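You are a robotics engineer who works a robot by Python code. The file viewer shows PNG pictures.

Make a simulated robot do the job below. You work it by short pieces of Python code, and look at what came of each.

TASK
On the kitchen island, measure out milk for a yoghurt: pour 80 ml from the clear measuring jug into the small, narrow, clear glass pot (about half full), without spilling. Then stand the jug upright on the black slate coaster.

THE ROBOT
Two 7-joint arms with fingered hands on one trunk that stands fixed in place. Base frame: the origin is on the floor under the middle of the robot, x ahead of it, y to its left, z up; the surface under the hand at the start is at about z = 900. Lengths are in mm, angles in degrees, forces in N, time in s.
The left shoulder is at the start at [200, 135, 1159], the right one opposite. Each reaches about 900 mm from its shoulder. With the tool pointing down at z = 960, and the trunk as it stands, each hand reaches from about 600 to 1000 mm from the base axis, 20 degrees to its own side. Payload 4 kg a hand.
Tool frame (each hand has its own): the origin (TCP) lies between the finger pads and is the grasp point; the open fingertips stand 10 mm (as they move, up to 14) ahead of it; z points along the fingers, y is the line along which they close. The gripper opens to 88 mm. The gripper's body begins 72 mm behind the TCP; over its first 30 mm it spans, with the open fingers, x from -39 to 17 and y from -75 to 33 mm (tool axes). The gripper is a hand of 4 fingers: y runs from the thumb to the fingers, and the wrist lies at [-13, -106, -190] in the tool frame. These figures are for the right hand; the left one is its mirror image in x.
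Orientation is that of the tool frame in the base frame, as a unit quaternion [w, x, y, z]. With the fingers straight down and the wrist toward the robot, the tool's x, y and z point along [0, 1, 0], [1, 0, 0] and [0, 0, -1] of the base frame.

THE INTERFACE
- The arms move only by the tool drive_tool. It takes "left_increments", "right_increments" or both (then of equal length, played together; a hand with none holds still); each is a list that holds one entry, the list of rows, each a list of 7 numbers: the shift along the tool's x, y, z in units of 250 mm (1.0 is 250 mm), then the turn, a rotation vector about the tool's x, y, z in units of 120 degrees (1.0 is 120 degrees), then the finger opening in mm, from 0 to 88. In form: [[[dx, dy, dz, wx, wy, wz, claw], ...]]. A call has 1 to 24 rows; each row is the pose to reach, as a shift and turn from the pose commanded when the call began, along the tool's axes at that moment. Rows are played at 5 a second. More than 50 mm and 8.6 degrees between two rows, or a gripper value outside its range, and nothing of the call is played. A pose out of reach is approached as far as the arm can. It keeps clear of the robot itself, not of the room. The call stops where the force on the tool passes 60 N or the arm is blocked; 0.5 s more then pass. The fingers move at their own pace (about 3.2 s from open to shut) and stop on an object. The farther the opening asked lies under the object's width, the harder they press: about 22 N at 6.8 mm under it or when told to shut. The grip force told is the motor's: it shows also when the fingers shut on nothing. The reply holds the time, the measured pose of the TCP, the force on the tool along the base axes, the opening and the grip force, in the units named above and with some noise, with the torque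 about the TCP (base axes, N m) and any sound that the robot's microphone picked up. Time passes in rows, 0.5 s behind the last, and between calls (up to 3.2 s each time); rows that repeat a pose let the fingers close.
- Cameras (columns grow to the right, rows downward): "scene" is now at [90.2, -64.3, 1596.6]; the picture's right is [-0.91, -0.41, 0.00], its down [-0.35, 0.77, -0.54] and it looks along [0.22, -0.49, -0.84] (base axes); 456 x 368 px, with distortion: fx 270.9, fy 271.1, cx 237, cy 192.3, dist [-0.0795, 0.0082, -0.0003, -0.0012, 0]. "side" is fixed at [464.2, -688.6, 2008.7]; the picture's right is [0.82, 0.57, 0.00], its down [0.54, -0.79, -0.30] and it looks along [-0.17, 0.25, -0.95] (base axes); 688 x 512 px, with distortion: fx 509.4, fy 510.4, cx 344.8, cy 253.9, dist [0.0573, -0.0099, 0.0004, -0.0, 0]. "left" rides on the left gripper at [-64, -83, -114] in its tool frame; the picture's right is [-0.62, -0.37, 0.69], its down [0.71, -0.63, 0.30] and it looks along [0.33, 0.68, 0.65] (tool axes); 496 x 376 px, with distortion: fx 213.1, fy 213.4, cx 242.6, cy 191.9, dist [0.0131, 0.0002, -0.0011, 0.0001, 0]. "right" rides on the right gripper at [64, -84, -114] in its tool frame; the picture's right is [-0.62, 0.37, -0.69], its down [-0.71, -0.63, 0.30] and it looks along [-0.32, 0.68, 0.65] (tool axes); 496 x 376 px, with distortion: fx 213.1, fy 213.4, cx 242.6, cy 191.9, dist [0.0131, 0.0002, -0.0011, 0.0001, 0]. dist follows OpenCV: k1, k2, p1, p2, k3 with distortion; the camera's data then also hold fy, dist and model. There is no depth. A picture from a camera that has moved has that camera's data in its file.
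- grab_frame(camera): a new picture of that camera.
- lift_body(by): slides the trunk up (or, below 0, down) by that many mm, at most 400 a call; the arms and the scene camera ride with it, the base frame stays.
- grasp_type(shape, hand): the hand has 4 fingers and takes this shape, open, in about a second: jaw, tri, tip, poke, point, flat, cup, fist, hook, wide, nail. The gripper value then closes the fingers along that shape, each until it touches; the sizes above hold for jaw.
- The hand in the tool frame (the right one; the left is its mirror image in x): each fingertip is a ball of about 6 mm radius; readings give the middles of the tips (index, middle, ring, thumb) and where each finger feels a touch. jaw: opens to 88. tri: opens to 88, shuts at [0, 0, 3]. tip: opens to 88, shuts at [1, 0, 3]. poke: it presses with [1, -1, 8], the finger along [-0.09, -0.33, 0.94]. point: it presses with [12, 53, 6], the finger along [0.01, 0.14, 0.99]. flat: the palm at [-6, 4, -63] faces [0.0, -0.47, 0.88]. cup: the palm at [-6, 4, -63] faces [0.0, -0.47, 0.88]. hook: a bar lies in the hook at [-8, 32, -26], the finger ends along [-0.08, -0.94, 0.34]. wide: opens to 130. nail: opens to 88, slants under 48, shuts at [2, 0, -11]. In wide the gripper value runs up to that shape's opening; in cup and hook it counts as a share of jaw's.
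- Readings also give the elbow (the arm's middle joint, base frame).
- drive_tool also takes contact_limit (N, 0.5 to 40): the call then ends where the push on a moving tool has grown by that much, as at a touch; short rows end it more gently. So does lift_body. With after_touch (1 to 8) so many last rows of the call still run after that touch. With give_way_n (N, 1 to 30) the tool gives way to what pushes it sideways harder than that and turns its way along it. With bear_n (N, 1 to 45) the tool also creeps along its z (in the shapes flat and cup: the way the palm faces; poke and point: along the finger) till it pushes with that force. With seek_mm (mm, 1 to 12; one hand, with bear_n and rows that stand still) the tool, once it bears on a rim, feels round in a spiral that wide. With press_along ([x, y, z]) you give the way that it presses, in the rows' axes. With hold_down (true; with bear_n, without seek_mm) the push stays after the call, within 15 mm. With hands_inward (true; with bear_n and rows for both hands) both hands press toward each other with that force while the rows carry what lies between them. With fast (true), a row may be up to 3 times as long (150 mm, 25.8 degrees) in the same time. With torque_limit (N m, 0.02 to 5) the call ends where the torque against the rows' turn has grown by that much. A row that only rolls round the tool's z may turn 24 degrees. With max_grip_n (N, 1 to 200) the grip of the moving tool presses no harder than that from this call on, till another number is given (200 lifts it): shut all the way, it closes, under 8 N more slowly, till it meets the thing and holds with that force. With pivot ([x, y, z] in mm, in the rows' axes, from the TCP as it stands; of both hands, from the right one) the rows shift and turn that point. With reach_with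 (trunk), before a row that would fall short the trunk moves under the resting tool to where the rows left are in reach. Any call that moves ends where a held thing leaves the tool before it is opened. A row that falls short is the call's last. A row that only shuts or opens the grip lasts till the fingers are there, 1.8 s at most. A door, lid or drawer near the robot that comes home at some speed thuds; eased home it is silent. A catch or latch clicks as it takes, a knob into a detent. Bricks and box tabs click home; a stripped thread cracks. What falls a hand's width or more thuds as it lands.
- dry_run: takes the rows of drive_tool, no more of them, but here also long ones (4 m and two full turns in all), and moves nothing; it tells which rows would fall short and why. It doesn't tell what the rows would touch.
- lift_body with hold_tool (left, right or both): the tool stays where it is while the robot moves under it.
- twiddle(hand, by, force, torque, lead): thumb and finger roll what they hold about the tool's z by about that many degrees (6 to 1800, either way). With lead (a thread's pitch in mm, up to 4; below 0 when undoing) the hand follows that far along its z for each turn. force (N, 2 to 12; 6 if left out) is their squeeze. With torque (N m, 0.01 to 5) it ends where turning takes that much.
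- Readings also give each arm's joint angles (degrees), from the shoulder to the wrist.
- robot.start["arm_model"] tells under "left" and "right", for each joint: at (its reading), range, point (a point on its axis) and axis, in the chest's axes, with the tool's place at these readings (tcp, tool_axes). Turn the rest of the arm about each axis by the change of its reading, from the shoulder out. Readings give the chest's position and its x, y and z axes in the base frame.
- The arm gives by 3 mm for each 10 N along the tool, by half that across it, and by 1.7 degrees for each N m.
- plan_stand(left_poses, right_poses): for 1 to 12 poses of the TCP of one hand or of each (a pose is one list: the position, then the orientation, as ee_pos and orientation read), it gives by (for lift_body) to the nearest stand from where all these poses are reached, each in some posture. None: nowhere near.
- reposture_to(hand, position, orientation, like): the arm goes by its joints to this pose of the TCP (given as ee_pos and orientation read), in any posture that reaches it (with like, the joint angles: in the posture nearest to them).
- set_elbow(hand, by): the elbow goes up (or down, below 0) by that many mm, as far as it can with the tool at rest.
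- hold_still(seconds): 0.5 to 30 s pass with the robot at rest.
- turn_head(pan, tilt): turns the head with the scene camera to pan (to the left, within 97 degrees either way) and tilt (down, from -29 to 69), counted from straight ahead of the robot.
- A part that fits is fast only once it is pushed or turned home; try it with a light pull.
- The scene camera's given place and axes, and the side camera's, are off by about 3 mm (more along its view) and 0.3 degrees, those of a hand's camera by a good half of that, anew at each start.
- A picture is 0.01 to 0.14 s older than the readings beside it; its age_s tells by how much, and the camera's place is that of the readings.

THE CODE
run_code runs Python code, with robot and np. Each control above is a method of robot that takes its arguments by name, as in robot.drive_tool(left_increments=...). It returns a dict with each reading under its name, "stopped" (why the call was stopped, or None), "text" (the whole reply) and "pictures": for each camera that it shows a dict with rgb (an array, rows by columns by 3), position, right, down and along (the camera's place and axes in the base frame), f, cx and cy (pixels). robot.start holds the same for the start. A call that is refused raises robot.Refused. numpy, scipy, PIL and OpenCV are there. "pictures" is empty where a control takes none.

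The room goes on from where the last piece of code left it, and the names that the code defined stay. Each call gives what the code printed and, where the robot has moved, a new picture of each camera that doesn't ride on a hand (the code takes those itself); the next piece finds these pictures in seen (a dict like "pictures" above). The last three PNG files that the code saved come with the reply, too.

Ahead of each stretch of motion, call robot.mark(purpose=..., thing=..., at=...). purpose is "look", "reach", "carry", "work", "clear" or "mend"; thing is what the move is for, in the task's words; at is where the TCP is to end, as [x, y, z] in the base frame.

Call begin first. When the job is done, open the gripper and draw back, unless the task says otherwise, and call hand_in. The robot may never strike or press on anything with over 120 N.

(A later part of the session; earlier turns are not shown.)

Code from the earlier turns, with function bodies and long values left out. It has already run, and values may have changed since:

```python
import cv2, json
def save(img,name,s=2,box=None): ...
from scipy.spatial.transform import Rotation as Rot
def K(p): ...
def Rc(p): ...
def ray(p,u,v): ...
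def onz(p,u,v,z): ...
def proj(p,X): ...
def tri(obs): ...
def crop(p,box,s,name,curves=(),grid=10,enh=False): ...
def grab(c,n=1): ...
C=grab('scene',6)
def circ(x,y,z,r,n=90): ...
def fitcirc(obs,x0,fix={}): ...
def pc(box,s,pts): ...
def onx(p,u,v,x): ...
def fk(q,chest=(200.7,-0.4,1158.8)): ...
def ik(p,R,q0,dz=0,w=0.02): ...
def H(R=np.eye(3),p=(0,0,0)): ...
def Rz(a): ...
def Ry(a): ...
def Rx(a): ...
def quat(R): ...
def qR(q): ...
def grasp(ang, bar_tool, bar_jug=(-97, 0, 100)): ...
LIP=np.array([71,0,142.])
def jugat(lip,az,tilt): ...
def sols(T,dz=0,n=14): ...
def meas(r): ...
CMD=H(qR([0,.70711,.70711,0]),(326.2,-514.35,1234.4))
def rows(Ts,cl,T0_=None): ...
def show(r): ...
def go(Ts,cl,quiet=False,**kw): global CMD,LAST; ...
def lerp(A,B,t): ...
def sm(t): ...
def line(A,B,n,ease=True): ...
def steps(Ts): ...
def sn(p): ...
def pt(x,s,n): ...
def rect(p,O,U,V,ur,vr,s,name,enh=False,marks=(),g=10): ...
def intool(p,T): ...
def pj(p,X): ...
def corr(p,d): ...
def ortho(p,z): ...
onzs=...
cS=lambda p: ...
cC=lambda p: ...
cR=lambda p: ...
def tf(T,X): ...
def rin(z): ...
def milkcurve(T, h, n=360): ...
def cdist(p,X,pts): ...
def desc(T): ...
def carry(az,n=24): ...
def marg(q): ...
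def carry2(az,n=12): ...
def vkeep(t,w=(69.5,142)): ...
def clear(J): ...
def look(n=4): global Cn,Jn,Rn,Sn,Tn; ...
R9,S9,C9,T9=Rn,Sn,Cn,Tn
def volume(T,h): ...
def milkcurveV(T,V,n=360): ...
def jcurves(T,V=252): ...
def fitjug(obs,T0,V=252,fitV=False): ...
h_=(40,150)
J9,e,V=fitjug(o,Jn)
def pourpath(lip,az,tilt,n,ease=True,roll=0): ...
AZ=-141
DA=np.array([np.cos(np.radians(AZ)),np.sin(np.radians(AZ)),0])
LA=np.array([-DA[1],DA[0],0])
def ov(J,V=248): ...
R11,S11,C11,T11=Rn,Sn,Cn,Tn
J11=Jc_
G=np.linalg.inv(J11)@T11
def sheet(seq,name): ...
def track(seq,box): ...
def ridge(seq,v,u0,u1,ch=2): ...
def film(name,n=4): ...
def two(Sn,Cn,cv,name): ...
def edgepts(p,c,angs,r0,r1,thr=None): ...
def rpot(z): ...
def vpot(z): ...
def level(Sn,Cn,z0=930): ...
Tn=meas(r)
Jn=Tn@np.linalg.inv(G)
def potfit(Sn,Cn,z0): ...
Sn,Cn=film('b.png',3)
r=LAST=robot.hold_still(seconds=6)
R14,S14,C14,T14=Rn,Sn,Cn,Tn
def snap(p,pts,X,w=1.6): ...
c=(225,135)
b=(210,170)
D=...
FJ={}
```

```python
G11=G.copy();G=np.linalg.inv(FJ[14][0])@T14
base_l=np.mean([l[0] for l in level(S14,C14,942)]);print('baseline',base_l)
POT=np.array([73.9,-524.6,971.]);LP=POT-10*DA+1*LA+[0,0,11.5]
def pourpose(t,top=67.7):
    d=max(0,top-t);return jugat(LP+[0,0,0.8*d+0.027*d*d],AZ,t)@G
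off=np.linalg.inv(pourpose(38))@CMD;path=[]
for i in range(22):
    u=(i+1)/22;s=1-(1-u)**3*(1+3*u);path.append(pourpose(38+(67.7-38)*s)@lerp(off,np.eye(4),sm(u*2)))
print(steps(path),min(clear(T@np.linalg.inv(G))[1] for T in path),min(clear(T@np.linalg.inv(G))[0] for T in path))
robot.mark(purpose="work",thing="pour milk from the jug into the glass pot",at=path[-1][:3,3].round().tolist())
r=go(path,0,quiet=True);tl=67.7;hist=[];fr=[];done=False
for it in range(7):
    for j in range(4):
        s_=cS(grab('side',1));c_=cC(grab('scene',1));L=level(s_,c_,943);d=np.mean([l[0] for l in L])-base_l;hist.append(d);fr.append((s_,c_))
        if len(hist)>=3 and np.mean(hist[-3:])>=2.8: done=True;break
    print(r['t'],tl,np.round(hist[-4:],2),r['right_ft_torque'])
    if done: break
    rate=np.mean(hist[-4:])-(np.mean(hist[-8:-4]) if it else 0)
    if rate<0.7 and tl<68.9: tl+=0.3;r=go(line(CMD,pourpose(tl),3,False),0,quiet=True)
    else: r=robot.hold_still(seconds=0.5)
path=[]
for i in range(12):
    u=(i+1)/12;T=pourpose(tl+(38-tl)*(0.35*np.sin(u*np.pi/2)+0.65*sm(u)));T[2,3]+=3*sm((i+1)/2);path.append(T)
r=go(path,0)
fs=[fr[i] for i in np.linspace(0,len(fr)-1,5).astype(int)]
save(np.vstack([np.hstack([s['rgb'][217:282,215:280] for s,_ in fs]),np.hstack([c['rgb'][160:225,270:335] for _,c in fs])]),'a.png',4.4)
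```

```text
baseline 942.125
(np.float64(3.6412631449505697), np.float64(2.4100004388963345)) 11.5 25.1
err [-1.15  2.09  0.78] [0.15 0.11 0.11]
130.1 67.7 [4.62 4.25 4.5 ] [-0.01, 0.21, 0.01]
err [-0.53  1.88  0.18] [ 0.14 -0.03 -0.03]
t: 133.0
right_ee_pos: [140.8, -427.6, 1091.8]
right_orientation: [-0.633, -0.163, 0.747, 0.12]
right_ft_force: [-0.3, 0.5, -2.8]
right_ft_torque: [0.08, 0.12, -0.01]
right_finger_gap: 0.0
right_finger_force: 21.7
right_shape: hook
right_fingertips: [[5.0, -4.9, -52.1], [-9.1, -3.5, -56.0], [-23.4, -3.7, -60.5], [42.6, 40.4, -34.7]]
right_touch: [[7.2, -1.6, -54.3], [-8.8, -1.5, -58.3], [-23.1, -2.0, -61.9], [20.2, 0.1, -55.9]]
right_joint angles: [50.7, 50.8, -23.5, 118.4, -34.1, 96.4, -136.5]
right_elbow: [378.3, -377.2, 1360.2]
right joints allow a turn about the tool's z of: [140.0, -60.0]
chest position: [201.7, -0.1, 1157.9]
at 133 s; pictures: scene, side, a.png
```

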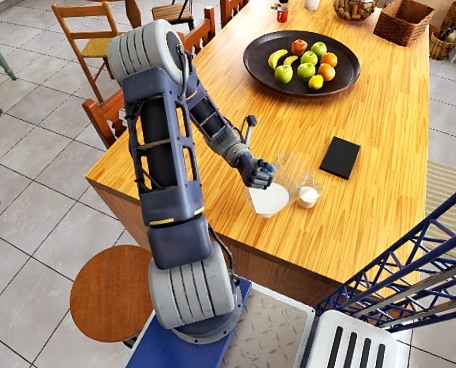

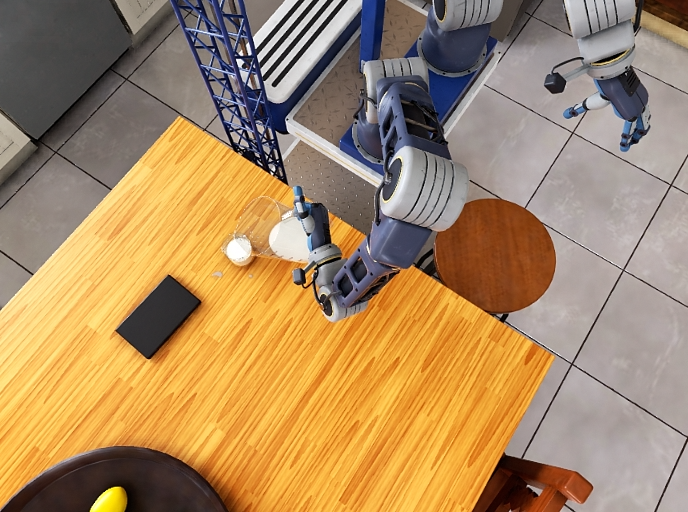

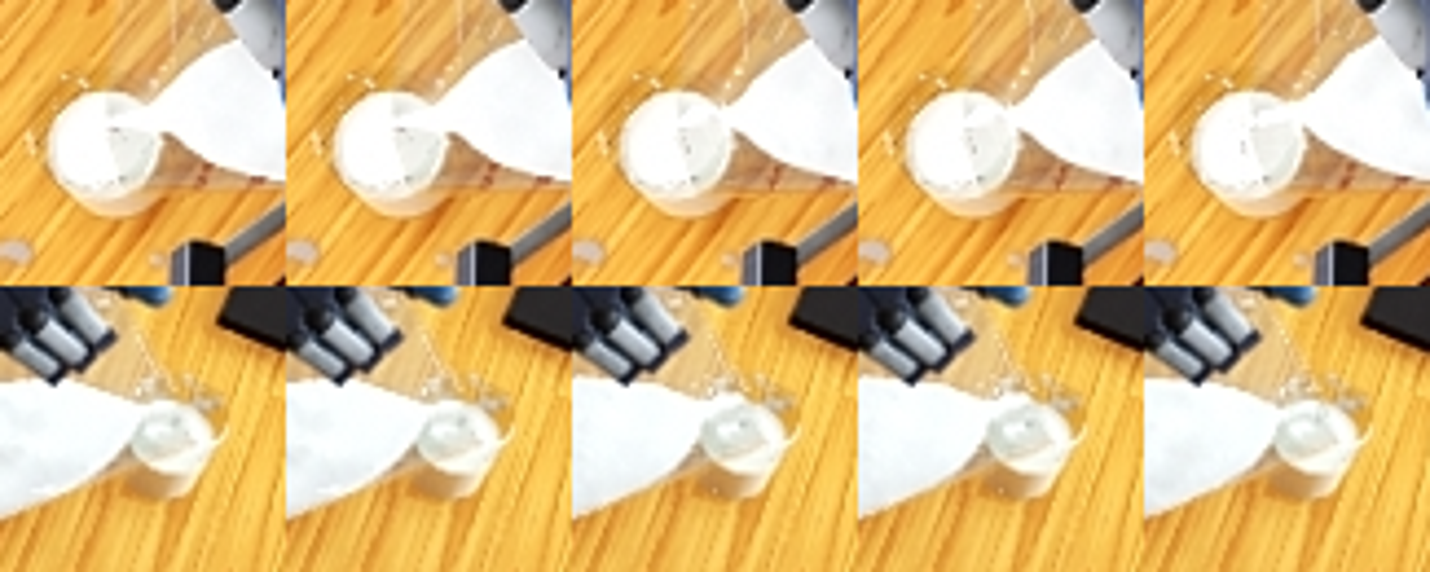

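```python
look(6);R15,S15,C15,T15=Rn,Sn,Cn,Tn
L=level(Sn,Cn,943);print(L,np.mean([l[0] for l in L])-base_l);top=potfit(Sn,Cn,943)
crop(Sn,(210,170,350,280),8,'a.png',ov(Jn,164));crop(Cn,(225,135,335,235),10,'b.png',ov(Jn,164))
```

```text
base [ 193.26 -426.69  965.11] az,tilt,roll [-141.1    38.12   -0.11] lip [  81.75 -517.03 1033.  ]
[(np.float64(944.5), np.float64(68.4), np.float64(1.03)), (np.float64(941.5), np.float64(62.0), np.float64(0.41))] 0.875
surface [  73.84 -523.56  941.38   27.44] [ 0.2  0.9  4.7 -1.3 -1.2 -0.9 -0.4 -0.2 -0.1  0.7  2.4  0.3  0.6  0.1 -0.4  0.1  0.1  0.5  0.5 -0.3  0.4 -0.1  0.2 -1.4  0.2 -0.6 -0.9 -0.2 -0.6
 -1.  -1.1 -0.7 -0.9  0.4  0. ]
base (array([  73.84, -523.56,  899.47,   22.  ]), array([ 1. ,  1.9,  2.5,  2.1,  2.2,  2.3,  0.6,  0.7,  0.2, -0.3, -1.1, -1. , -3. ]))
base (array([  73.84, -523.56,  901.67,   23.  ]), array([ 0.8,  1.6,  2.1,  1.7,  1.6,  1.6,  0. ,  0.5,  0.1, -0.2, -0.9, -0.6, -2.6]))
base (array([  73.84, -523.56,  903.86,   24.  ]), array([ 0.6,  1.3,  1.8,  1.2,  1.1,  0.9, -0.4,  0.3,  0.2,  0. , -0.6, -0.3, -2.2]))
at 133 s; pictures: c.png, a.png, b.png
```

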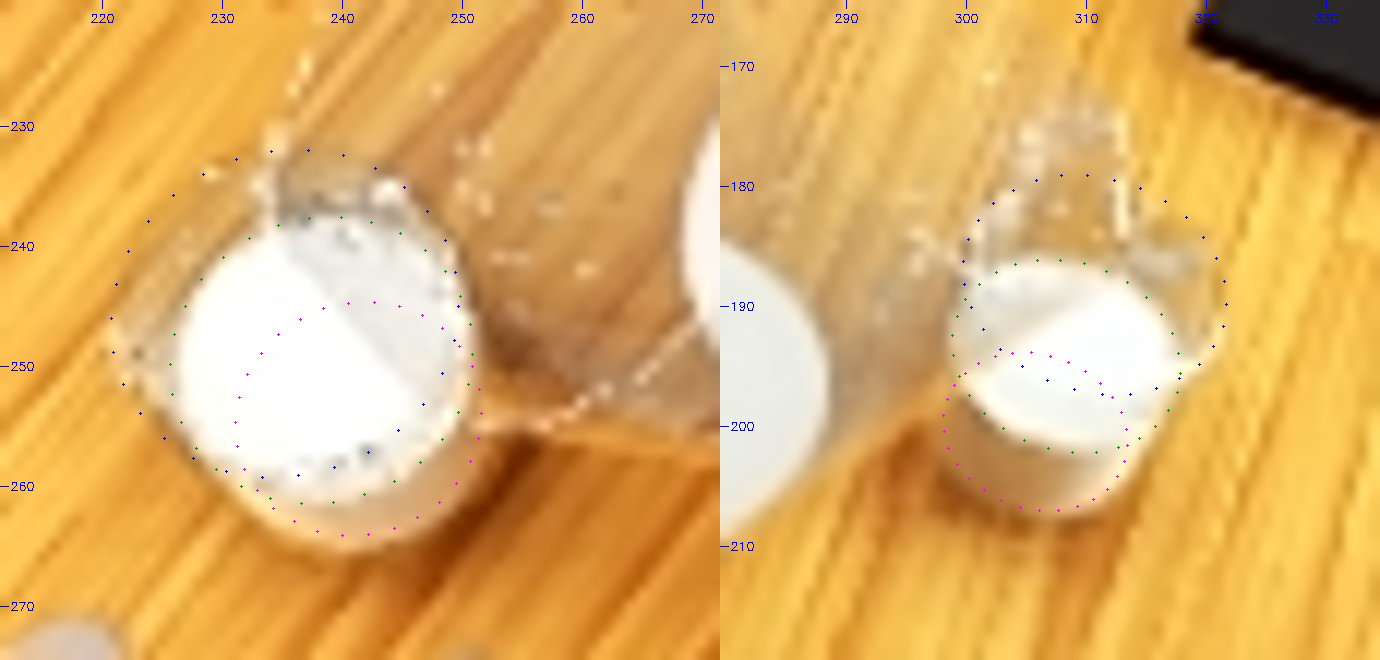

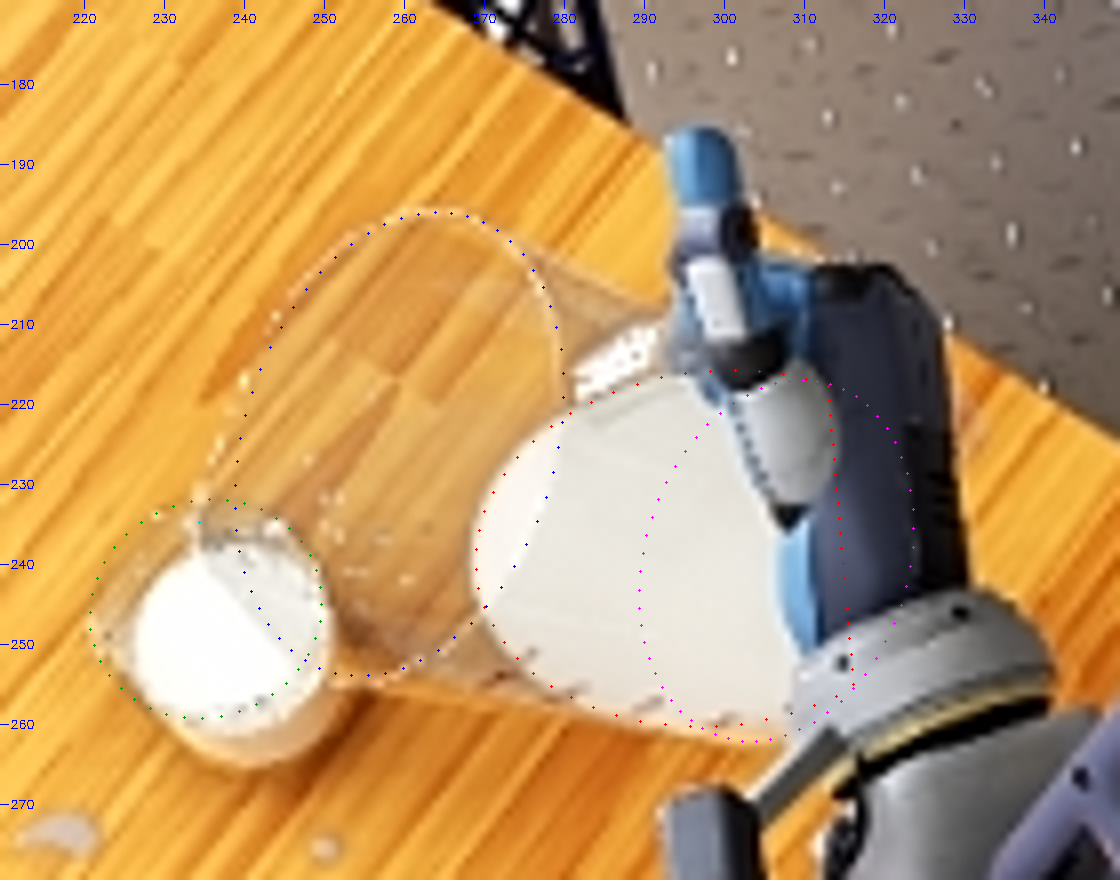

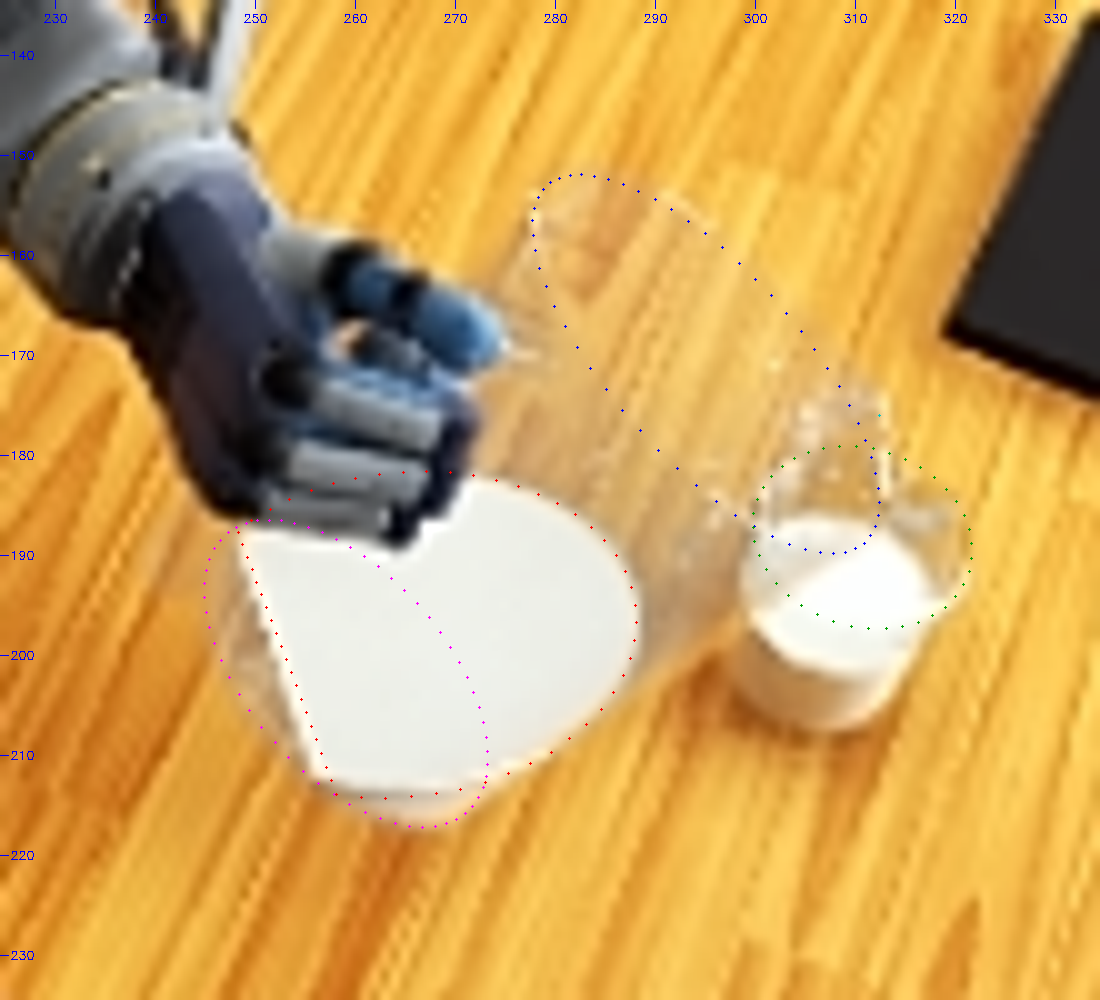

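```python
def refit(s_,c_,Jp,V):
    # carry the picked points of state 14 over to a new pose, then snap them to edges
    s0,c0,r0,_,_,rs_,lp,ms,mc,bc,rc,mr=D[14];J14,V14=FJ[14];A=jcurves(J14,V14)
    J=Jp
    for it in range(2):
        B=jcurves(J,V)
        def mv(p0,p1,k,pts):
            u0=pj(p0,A[k]);X=tf(J@np.linalg.inv(J14),A[k]);out=[]
            for q in pts:
                x=X[np.argmin(((u0-q)**2).sum(1))];out.append(pj(p1,B[k][[np.argmin(((B[k]-x)**2).sum(1))]])[0])
            return out
        def ridgepts(p,pts,X):
            uv=pj(p,X);Bc=np.asarray(p['rgb']).astype(np.float32)[...,2];out=[]
            for q in np.array(pts):
                i=np.argmin(((uv-q)**2).sum(1));t=uv[(i+1)%len(uv)]-uv[i-1];t/=np.linalg.norm(t);n=np.array([t[1],-t[0]]);s=np.arange(-1.5,1.5,.05);g=0
                for a in (-1.5,0,1.5):
                    P_=(q+a*t+s[:,None]*n).astype(np.float32);g=g+cv2.remap(Bc,P_[None,:,0],P_[None,:,1],cv2.INTER_CUBIC)[0]
                out.append(q+n*s[g.argmax()])
            return out
        o=[(s_,'rim',ridgepts(s_,mv(s0,s_,'rim',[rs_[i] for i in (0,1,2,3,4,7,8)]),B['rim']),1),(s_,'lip',pj(s_,tf(Jp,LIP)),.3),
           (s_,'milk',snap(s_,mv(s0,s_,'milk',ms),B['milk']),1),(c_,'milk',snap(c_,mv(c0,c_,'milk',mc),B['milk']),1),(c_,'base',snap(c_,mv(c0,c_,'base',bc),B['base'],.8),1)]
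        J,e,V=fitjug(o,J,V,True)
    return J,V
Jx,Vx14=refit(S14,C14,FJ[14][0],172);print(desc(Jx),Vx14)
J15,V15=refit(S15,C15,Jn,168);print(desc(J15),V15)
def surf(Sn,Cn,z0):
    g=lambda p,z:pj(p,np.array([[73.76,-524.21,z]]))[0]
    E=[(Sn,edgepts(Sn,g(Sn,z0),range(200,241,5),9,14)),(Sn,edgepts(Sn,g(Sn,z0),range(20,91,5),9,13)),(Cn,edgepts(Cn,g(Cn,z0),range(-100,-19,5),5,11)),(Cn,edgepts(Cn,g(Cn,z0),range(90,151,5),5,10))]
    out=[]
    for p,e in E:
        zs=np.arange(925,960,.1);c=[abs(np.mean(np.hypot(*(onzs(p,e,z)[:,:2]-[73.76,-524.21]).T))-(27+(z-939.5)*.08)) for z in zs];out.append(zs[np.argmin(c)])
    return np.array(out)
print(surf(S14,C14,940),surf(S15,C15,941))
r=LAST=robot.hold_still(seconds=4);print(r['right_mean force'])
```

```text
base [ 195.36 -426.01  961.34] az,tilt,roll [-139.83   38.04   -0.78] lip [  87.02 -519.99 1029.42] 171.89372198066494
base [ 193.13 -426.7   965.03] az,tilt,roll [-140.79   38.07   -0.02] lip [  82.   -517.42 1033.04] 167.98923142946785
[940.7 938.7 939.5 938.7] [941.7 939.8 940.9 940.4]
[-0.04, 0.08, -3.27]
at 137 s; pictures: scene, side
```

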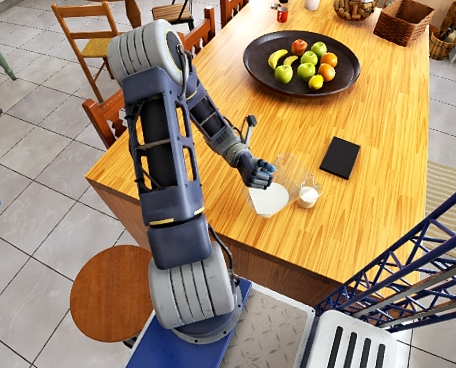

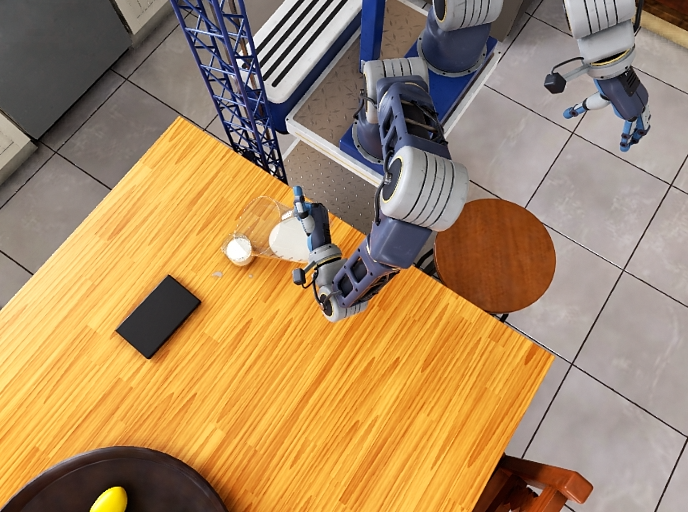

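```python
G=np.linalg.inv(J15)@T15
cs=np.array([onz(S15,*q,915) for q in [(167.7,273.6),(200.3,300),(147.5,358.3),(114.8,329.5)]]);COA=cs.mean(0);print(cs,COA)
print(np.array([onz(cC(C),*q,915) for q in [(348.5,177.3),(318.6,165.8),(333,135),(360,145)]]).mean(0))
handpts=np.array([[-13,-106,-190],[-13,-64,-134],[-13,-40,-102],[-13,-10,-78],[-10,25,-55]]);handr=np.array([55,42,36,28,30])
def hclear(T):
    X=tf(T,handpts);rr=np.maximum(0,np.hypot(*(X[:,:2]-POT[:2]).T)-31)
    return round((X[:,2]-handr).min()-900,1),round((np.hypot(rr,np.maximum(0,X[:,2]-POT[2]))-handr).min(),1)
def toCoaster(az,n=22,zh=935):
    Jc=CMD@np.linalg.inv(G);a0=Rot.from_matrix(Jc[:3,:3]).as_euler('ZYX',degrees=True);p0=Jc[:3,3];p1=np.array([*COA[:2],zh]);out=[]
    c1=np.array([215,-540,1035.]);c2=np.array([130,-720,1030.])
    for i in range(n):
        t=(i+1)/n;s=sm(t);p=(1-s)**3*p0+3*s*(1-s)**2*c1+3*s*s*(1-s)*c2+s**3*p1;k=1-sm(t/.5)
        out.append(H(Rz(a0[0]+(az-a0[0])*s)@Ry(a0[1]*k)@Rx(a0[2]*k),p)@G)
    return out
for az in (-95,-105,-115,-125):
    pa=toCoaster(az);Tf=H(Rz(az),COA)@G
    back=Tf.copy();back[:3,3]+=Rz(az)@[-55,0,25]
    print(az,steps(pa),'jug',np.min([clear(T@np.linalg.inv(G)) for T in pa],0),'hand',np.min([hclear(T) for T in pa],0),'final',hclear(Tf),tf(Tf,handpts[0]),'back',hclear(back))
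    print('   ',robot.dry_run(right_increments=rows(pa+[Tf,back],0))['text'].split('\n')[0])
    q,e=ik(Tf[:3,3],Tf[:3,:3],np.array(LAST['right_joint angles']));print('   ',q.round(),fk(q)[2][3])
```

```text
[[ -29.79 -650.14  915.  ]
 [  66.61 -656.9   915.  ]
 [  54.07 -813.84  915.  ]
 [ -42.29 -805.81  915.  ]] [  12.15 -731.67  915.  ]
[  14.14 -735.27  915.  ]
-95 (np.float64(30.134576341653343), np.float64(5.666307835495313)) jug [32.  39.1] hand [28.  56.9] final (np.float64(8.0), np.float64(52.6)) [[ 181.92 -634.97  963.03]] back (np.float64(33.0), np.float64(17.3))
    every row is in reach
    [ 65.  80. -40.  89. -74.  70. -99.] [ 331.94 -470.26 1195.6 ]
-105 (np.float64(29.50624300048342), np.float64(5.47539704217411)) jug [32.  39.1] hand [28.  76.9] final (np.float64(8.0), np.float64(68.1)) [[ 196.13 -665.92  963.03]] back (np.float64(33.0), np.float64(37.3))
    every row is in reach
    [  65.   82.  -40.   81.  -63.   77. -110.] [ 327.69 -472.89 1184.75]
-115 (np.float64(28.966140325810496), np.float64(5.326778896702228)) jug [32.  39.1] hand [28. 74.] final (np.float64(8.0), np.float64(63.8)) [[ 204.75 -698.87  963.03]] back (np.float64(33.0), np.float64(42.0))
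    every row is in reach
    [  68.   84.  -39.   71.  -55.   87. -120.] [ 313.61 -478.64 1171.3 ]
-125 (np.float64(28.529755015292423), np.float64(5.224064168688675)) jug [32.  39.1] hand [28.  74.7] final (np.float64(8.0), np.float64(64.6)) [[ 207.52 -732.81  963.03]] back (np.float64(33.0), np.float64(46.1))
    every row is in reach
    [  72.   87.  -38.   59.  -50.   99. -128.] [ 291.64 -485.28 1151.13]
at 137 s; pictures: scene, side
```

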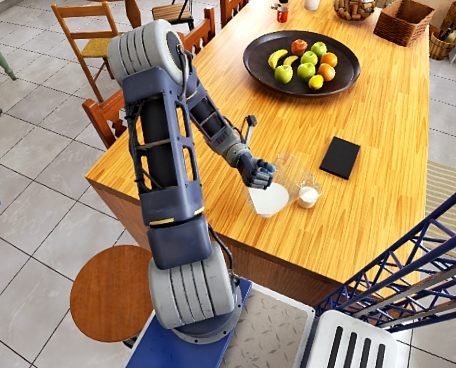

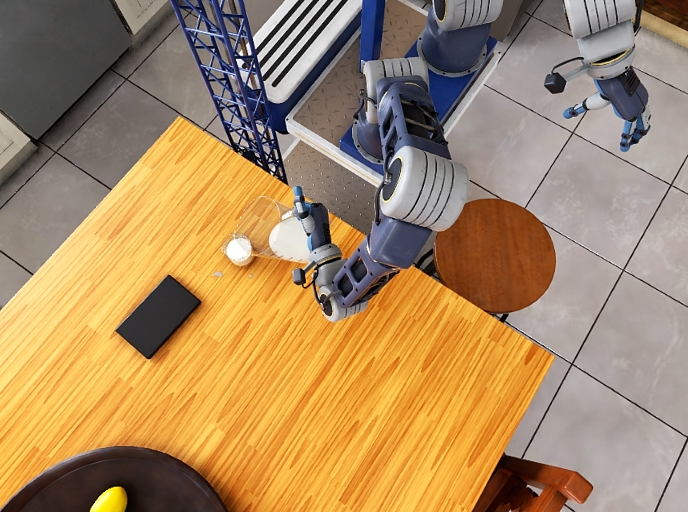

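```python
AZP=-112;COA=np.array([12.8,-732.8,915.])
path=toCoaster(AZP,24,938)
robot.mark(purpose="carry",thing="clear measuring jug onto the black slate coaster",at=(H(Rz(AZP),COA)@G)[:3,3].round().tolist())
r=go(path,0)
look(4);R16,S16,C16,T16=Rn,Sn,Cn,Tn
cso=np.vstack([np.linspace(cs[i],cs[(i+1)%4],20) for i in range(4)])
crop(Sn,(100,250,220,370),9,'a.png',ov(Jn,168));crop(Cn,(300,100,390,200),10,'b.png',ov(Jn,168));crop(Rn,(40,20,460,376),3,'c.png',ov(Jn,168)+[cso],grid=20)
```

```text
err [-1.2   1.29  1.26] [-0.12  0.2   0.03]
t: 142.2
right_ee_pos: [-1.3, -676.9, 1064.4]
right_orientation: [0.796, 0.135, -0.553, 0.204]
right_ft_force: [0.0, -0.1, -2.2]
right_ft_torque: [0.18, -0.01, 0.02]
right_finger_gap: 0.0
right_finger_force: 21.9
right_shape: hook
right_fingertips: [[5.0, -4.9, -52.1], [-9.1, -3.5, -56.0], [-23.4, -3.7, -60.5], [42.6, 40.4, -34.7]]
right_touch: [[6.3, -2.3, -53.9], [-9.5, -1.5, -58.0], [-23.4, -1.7, -61.7], [19.9, -1.0, -55.8]]
right_joint angles: [67.2, 79.2, -38.9, 76.9, -59.4, 83.9, -117.0]
right_elbow: [315.6, -475.1, 1197.8]
right joints allow a turn about the tool's z of: [80.0, -80.0]
chest position: [201.1, -1.7, 1160.0]
base [  11.19 -731.76  939.33] az,tilt,roll [-111.97   -0.18   -0.15] lip [ -14.87 -797.31 1081.55]
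at 142 s; pictures: scene, side, a.png, b.png, c.png
```

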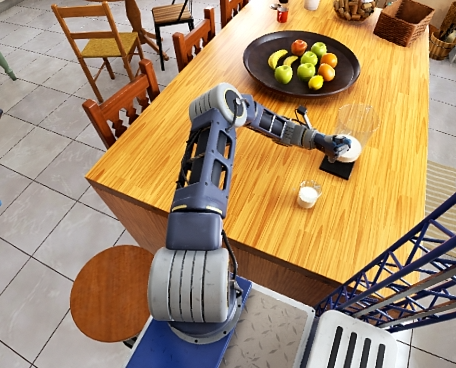

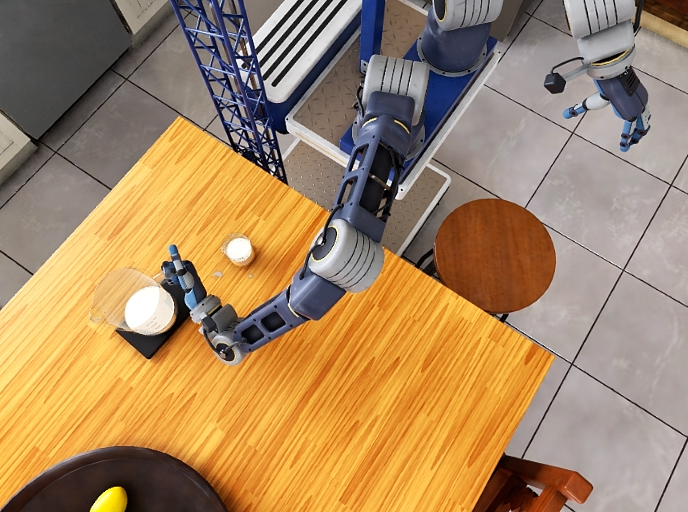

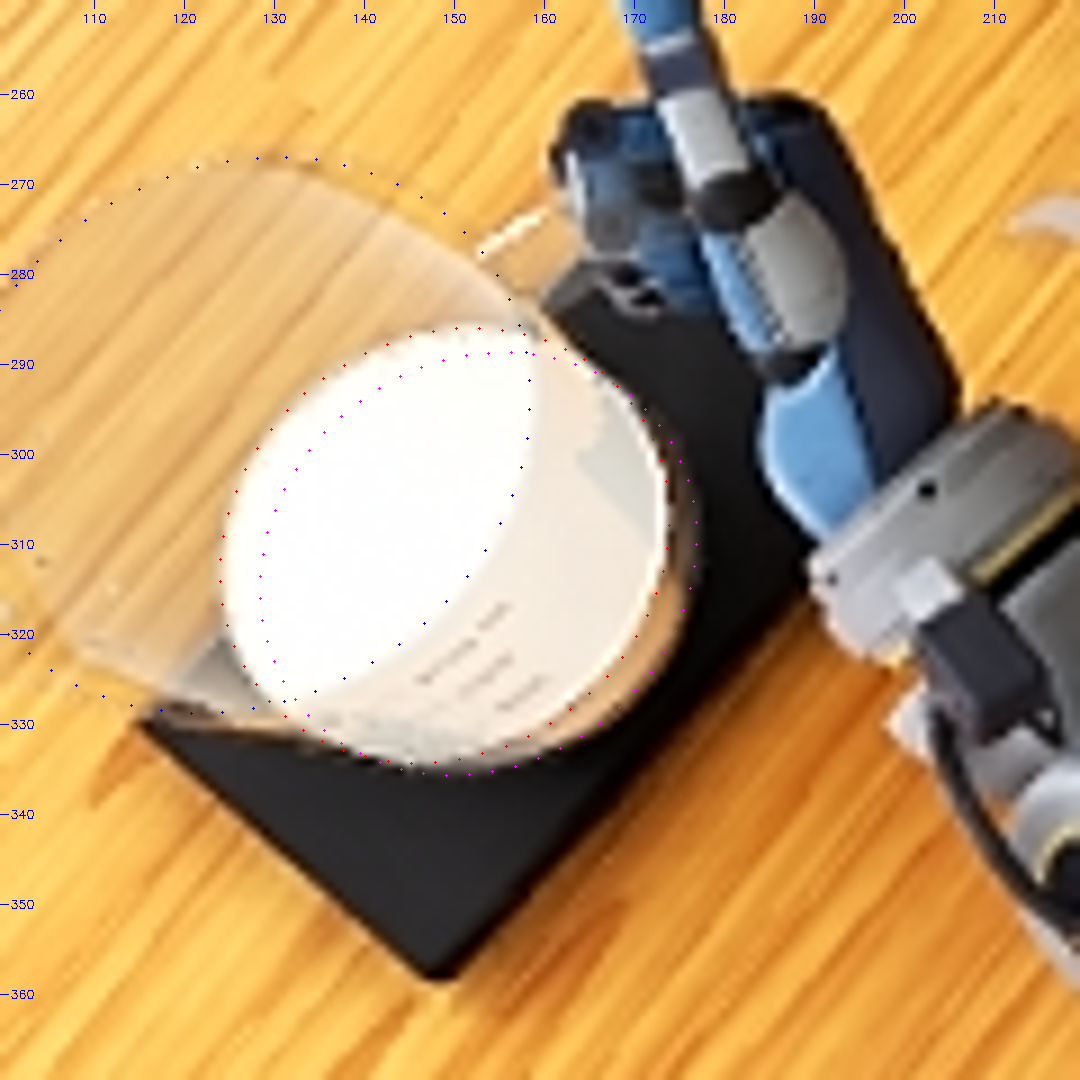

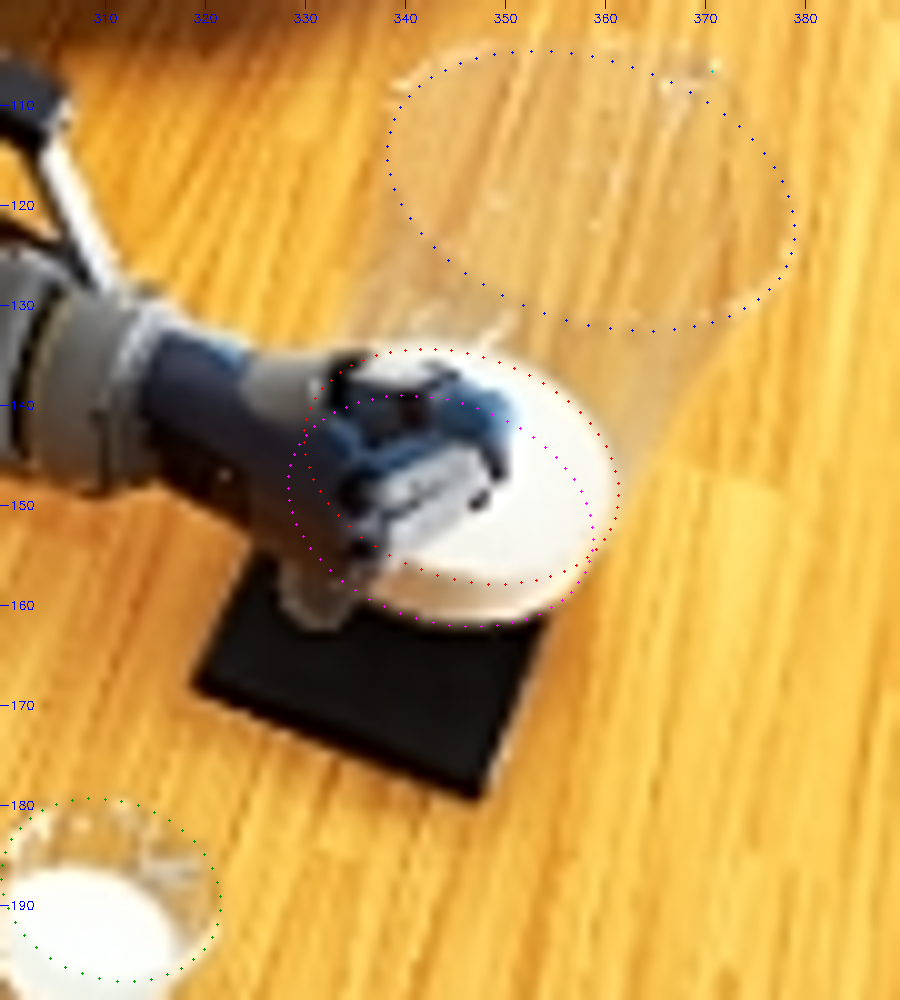

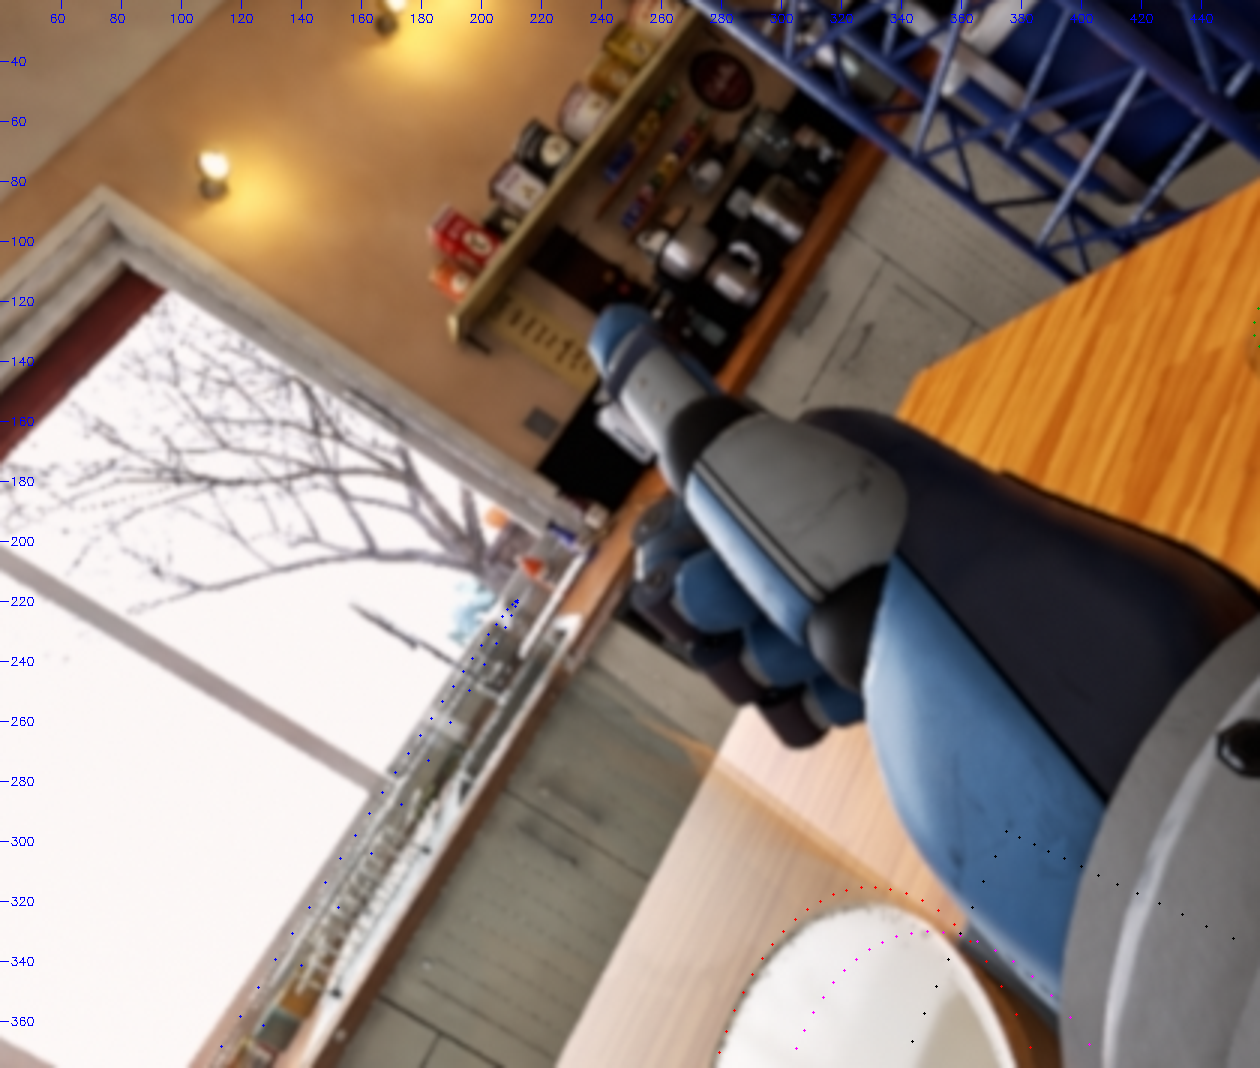

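```python
top=potfit(S16,C16,941);print(surf(S16,C16,941))
crop(R16,(430,80,496,190),9,'a.png',[circ(*POT,30.7,30),circ(*top,30),circ(*top[:2],904,24,30)])
```

```text
surface [  74.25 -523.83  941.81   27.33] [ 0.2  1.2  4.7 -1.1 -1.3 -1.  -0.1  0.1  0.2  1.2 -0.1  0.4  0.6  0.6  0.1  0.4 -0.   0.1  0.1 -0.5  0.  -0.1  0.1 -0.4 -0.4 -0.4 -0.3 -0.7 -0.5
 -1.5 -0.3 -0.3 -0.9 -0.  -0.1]
base (array([  74.25, -523.83,  898.98,   22.  ]), array([ 0.6,  1.3,  2.1,  1.6,  2.2,  2. ,  1.3,  1.1, -0.2, -0.4, -1.3, -1.6, -1.3]))
base (array([  74.25, -523.83,  901.19,   23.  ]), array([ 0.4,  1. ,  1.8,  1.1,  1.6,  1.2,  0.8,  0.8, -0.2, -0.3, -1.1, -1.3, -0.9]))
base (array([  74.25, -523.83,  903.4 ,   24.  ]), array([ 0.1,  0.7,  1.4,  0.7,  1.1,  0.6,  0.3,  0.6, -0.2, -0.1, -0.8, -0.9, -0.5]))
[941.5 940.  941.2 940.5]
at 142 s; pictures: c.png, a.png
```

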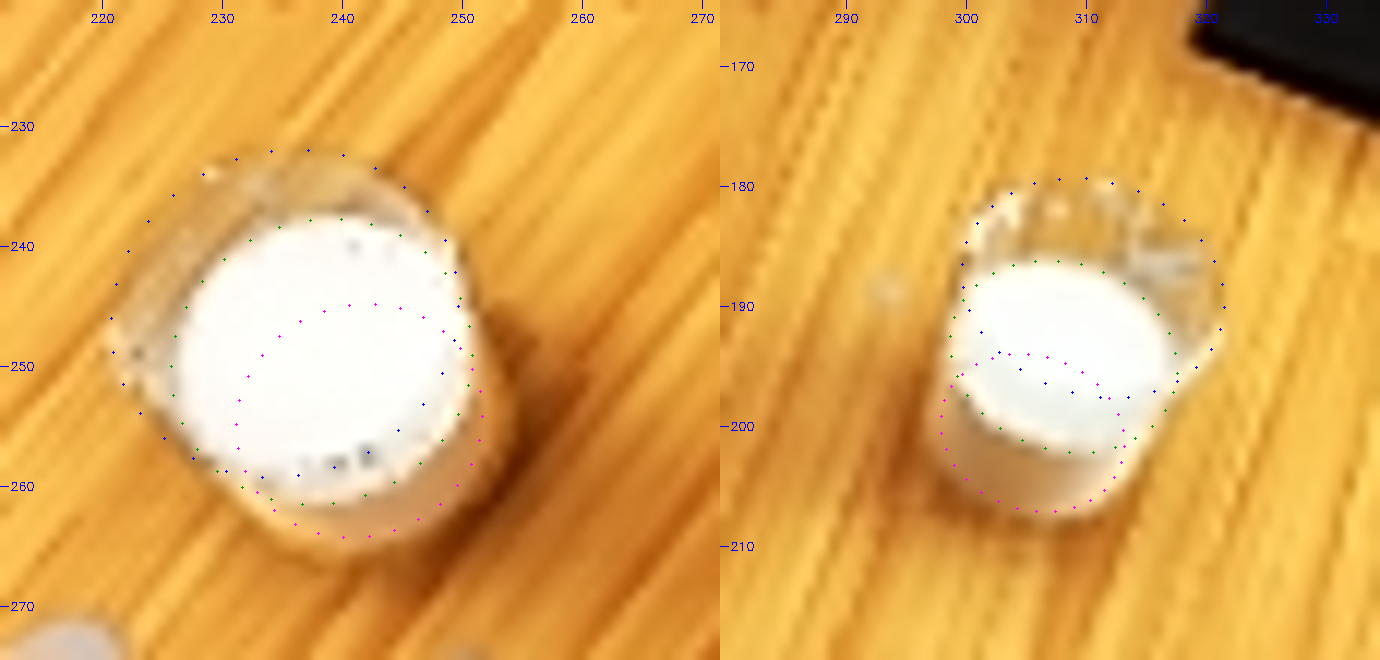

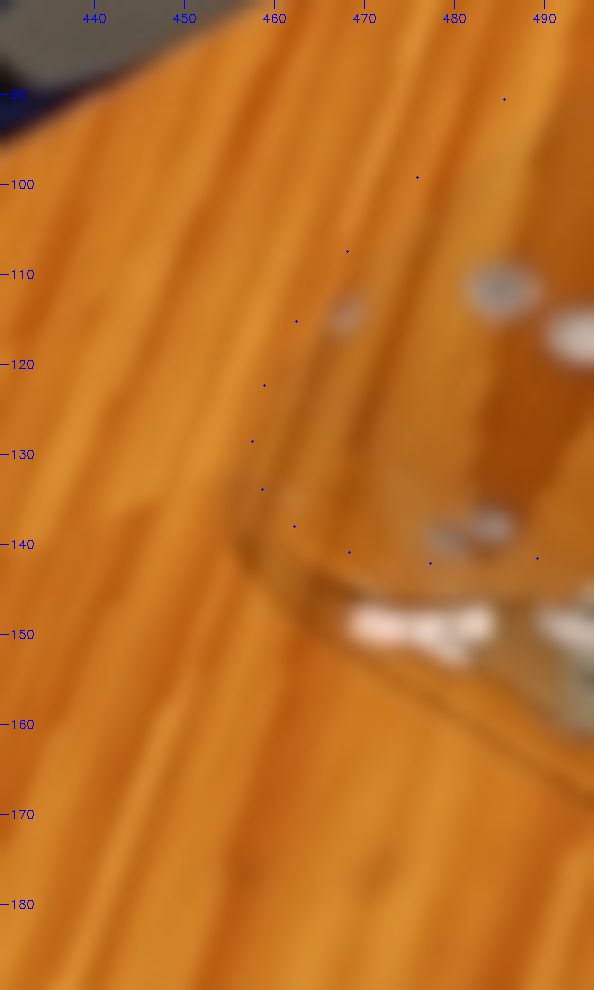

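```python
A=CMD.copy();path=[]
for dz in (4,9,14,18,20,21.5,23,24.5,26,27.5,29,30.5,32):
    T=A.copy();T[:3,3]+=[1.8*min(1,dz/14),-0.8*min(1,dz/14),-dz];path.append(T)
r=go(path,0,contact_limit=3)
look(3);crop(Sn,(85,240,260,385),7,'a.png',ov(Jn,168));crop(Cn,(290,100,390,200),10,'b.png',ov(Jn,168))
```

```text
STOPPED stopped in row 9 (right hand): the force on the tool changed by as much as was asked; the commanded pose now lies on the row's line, as far along as the tool got
err [-2.    1.19  9.96] [-0.09  0.11  0.02]
t: 144.6
right_ee_pos: [-0.3, -677.8, 1041.1]
right_orientation: [0.796, 0.135, -0.554, 0.204]
right_ft_force: [0.0, -0.6, -2.5]
right_ft_torque: [0.16, -0.03, -0.02]
right_finger_gap: 0.0
right_finger_force: 21.9
right_shape: hook
right_fingertips: [[5.0, -4.9, -52.1], [-9.1, -3.5, -56.0], [-23.4, -3.7, -60.5], [42.6, 40.4, -34.7]]
right_touch: [[7.2, -1.6, -53.9], [-9.4, -1.4, -58.4], [-23.2, -1.7, -61.9], [20.2, -0.6, -55.4]]
right_joint angles: [67.9, 82.2, -38.0, 74.2, -58.3, 84.7, -116.3]
right_elbow: [314.8, -481.7, 1178.0]
right joints allow a turn about the tool's z of: [80.0, -80.0]
chest position: [201.1, -1.7, 1159.9]
stopped in row 9 (right hand): the force on the tool changed by as much as was asked; the commanded pose now lies on the row's line, as far along as the tool got
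base [  12.37 -732.61  916.02] az,tilt,roll [-111.98   -0.13   -0.07] lip [ -13.93 -798.22 1058.18]
at 145 s; pictures: scene, side, a.png, b.png
```

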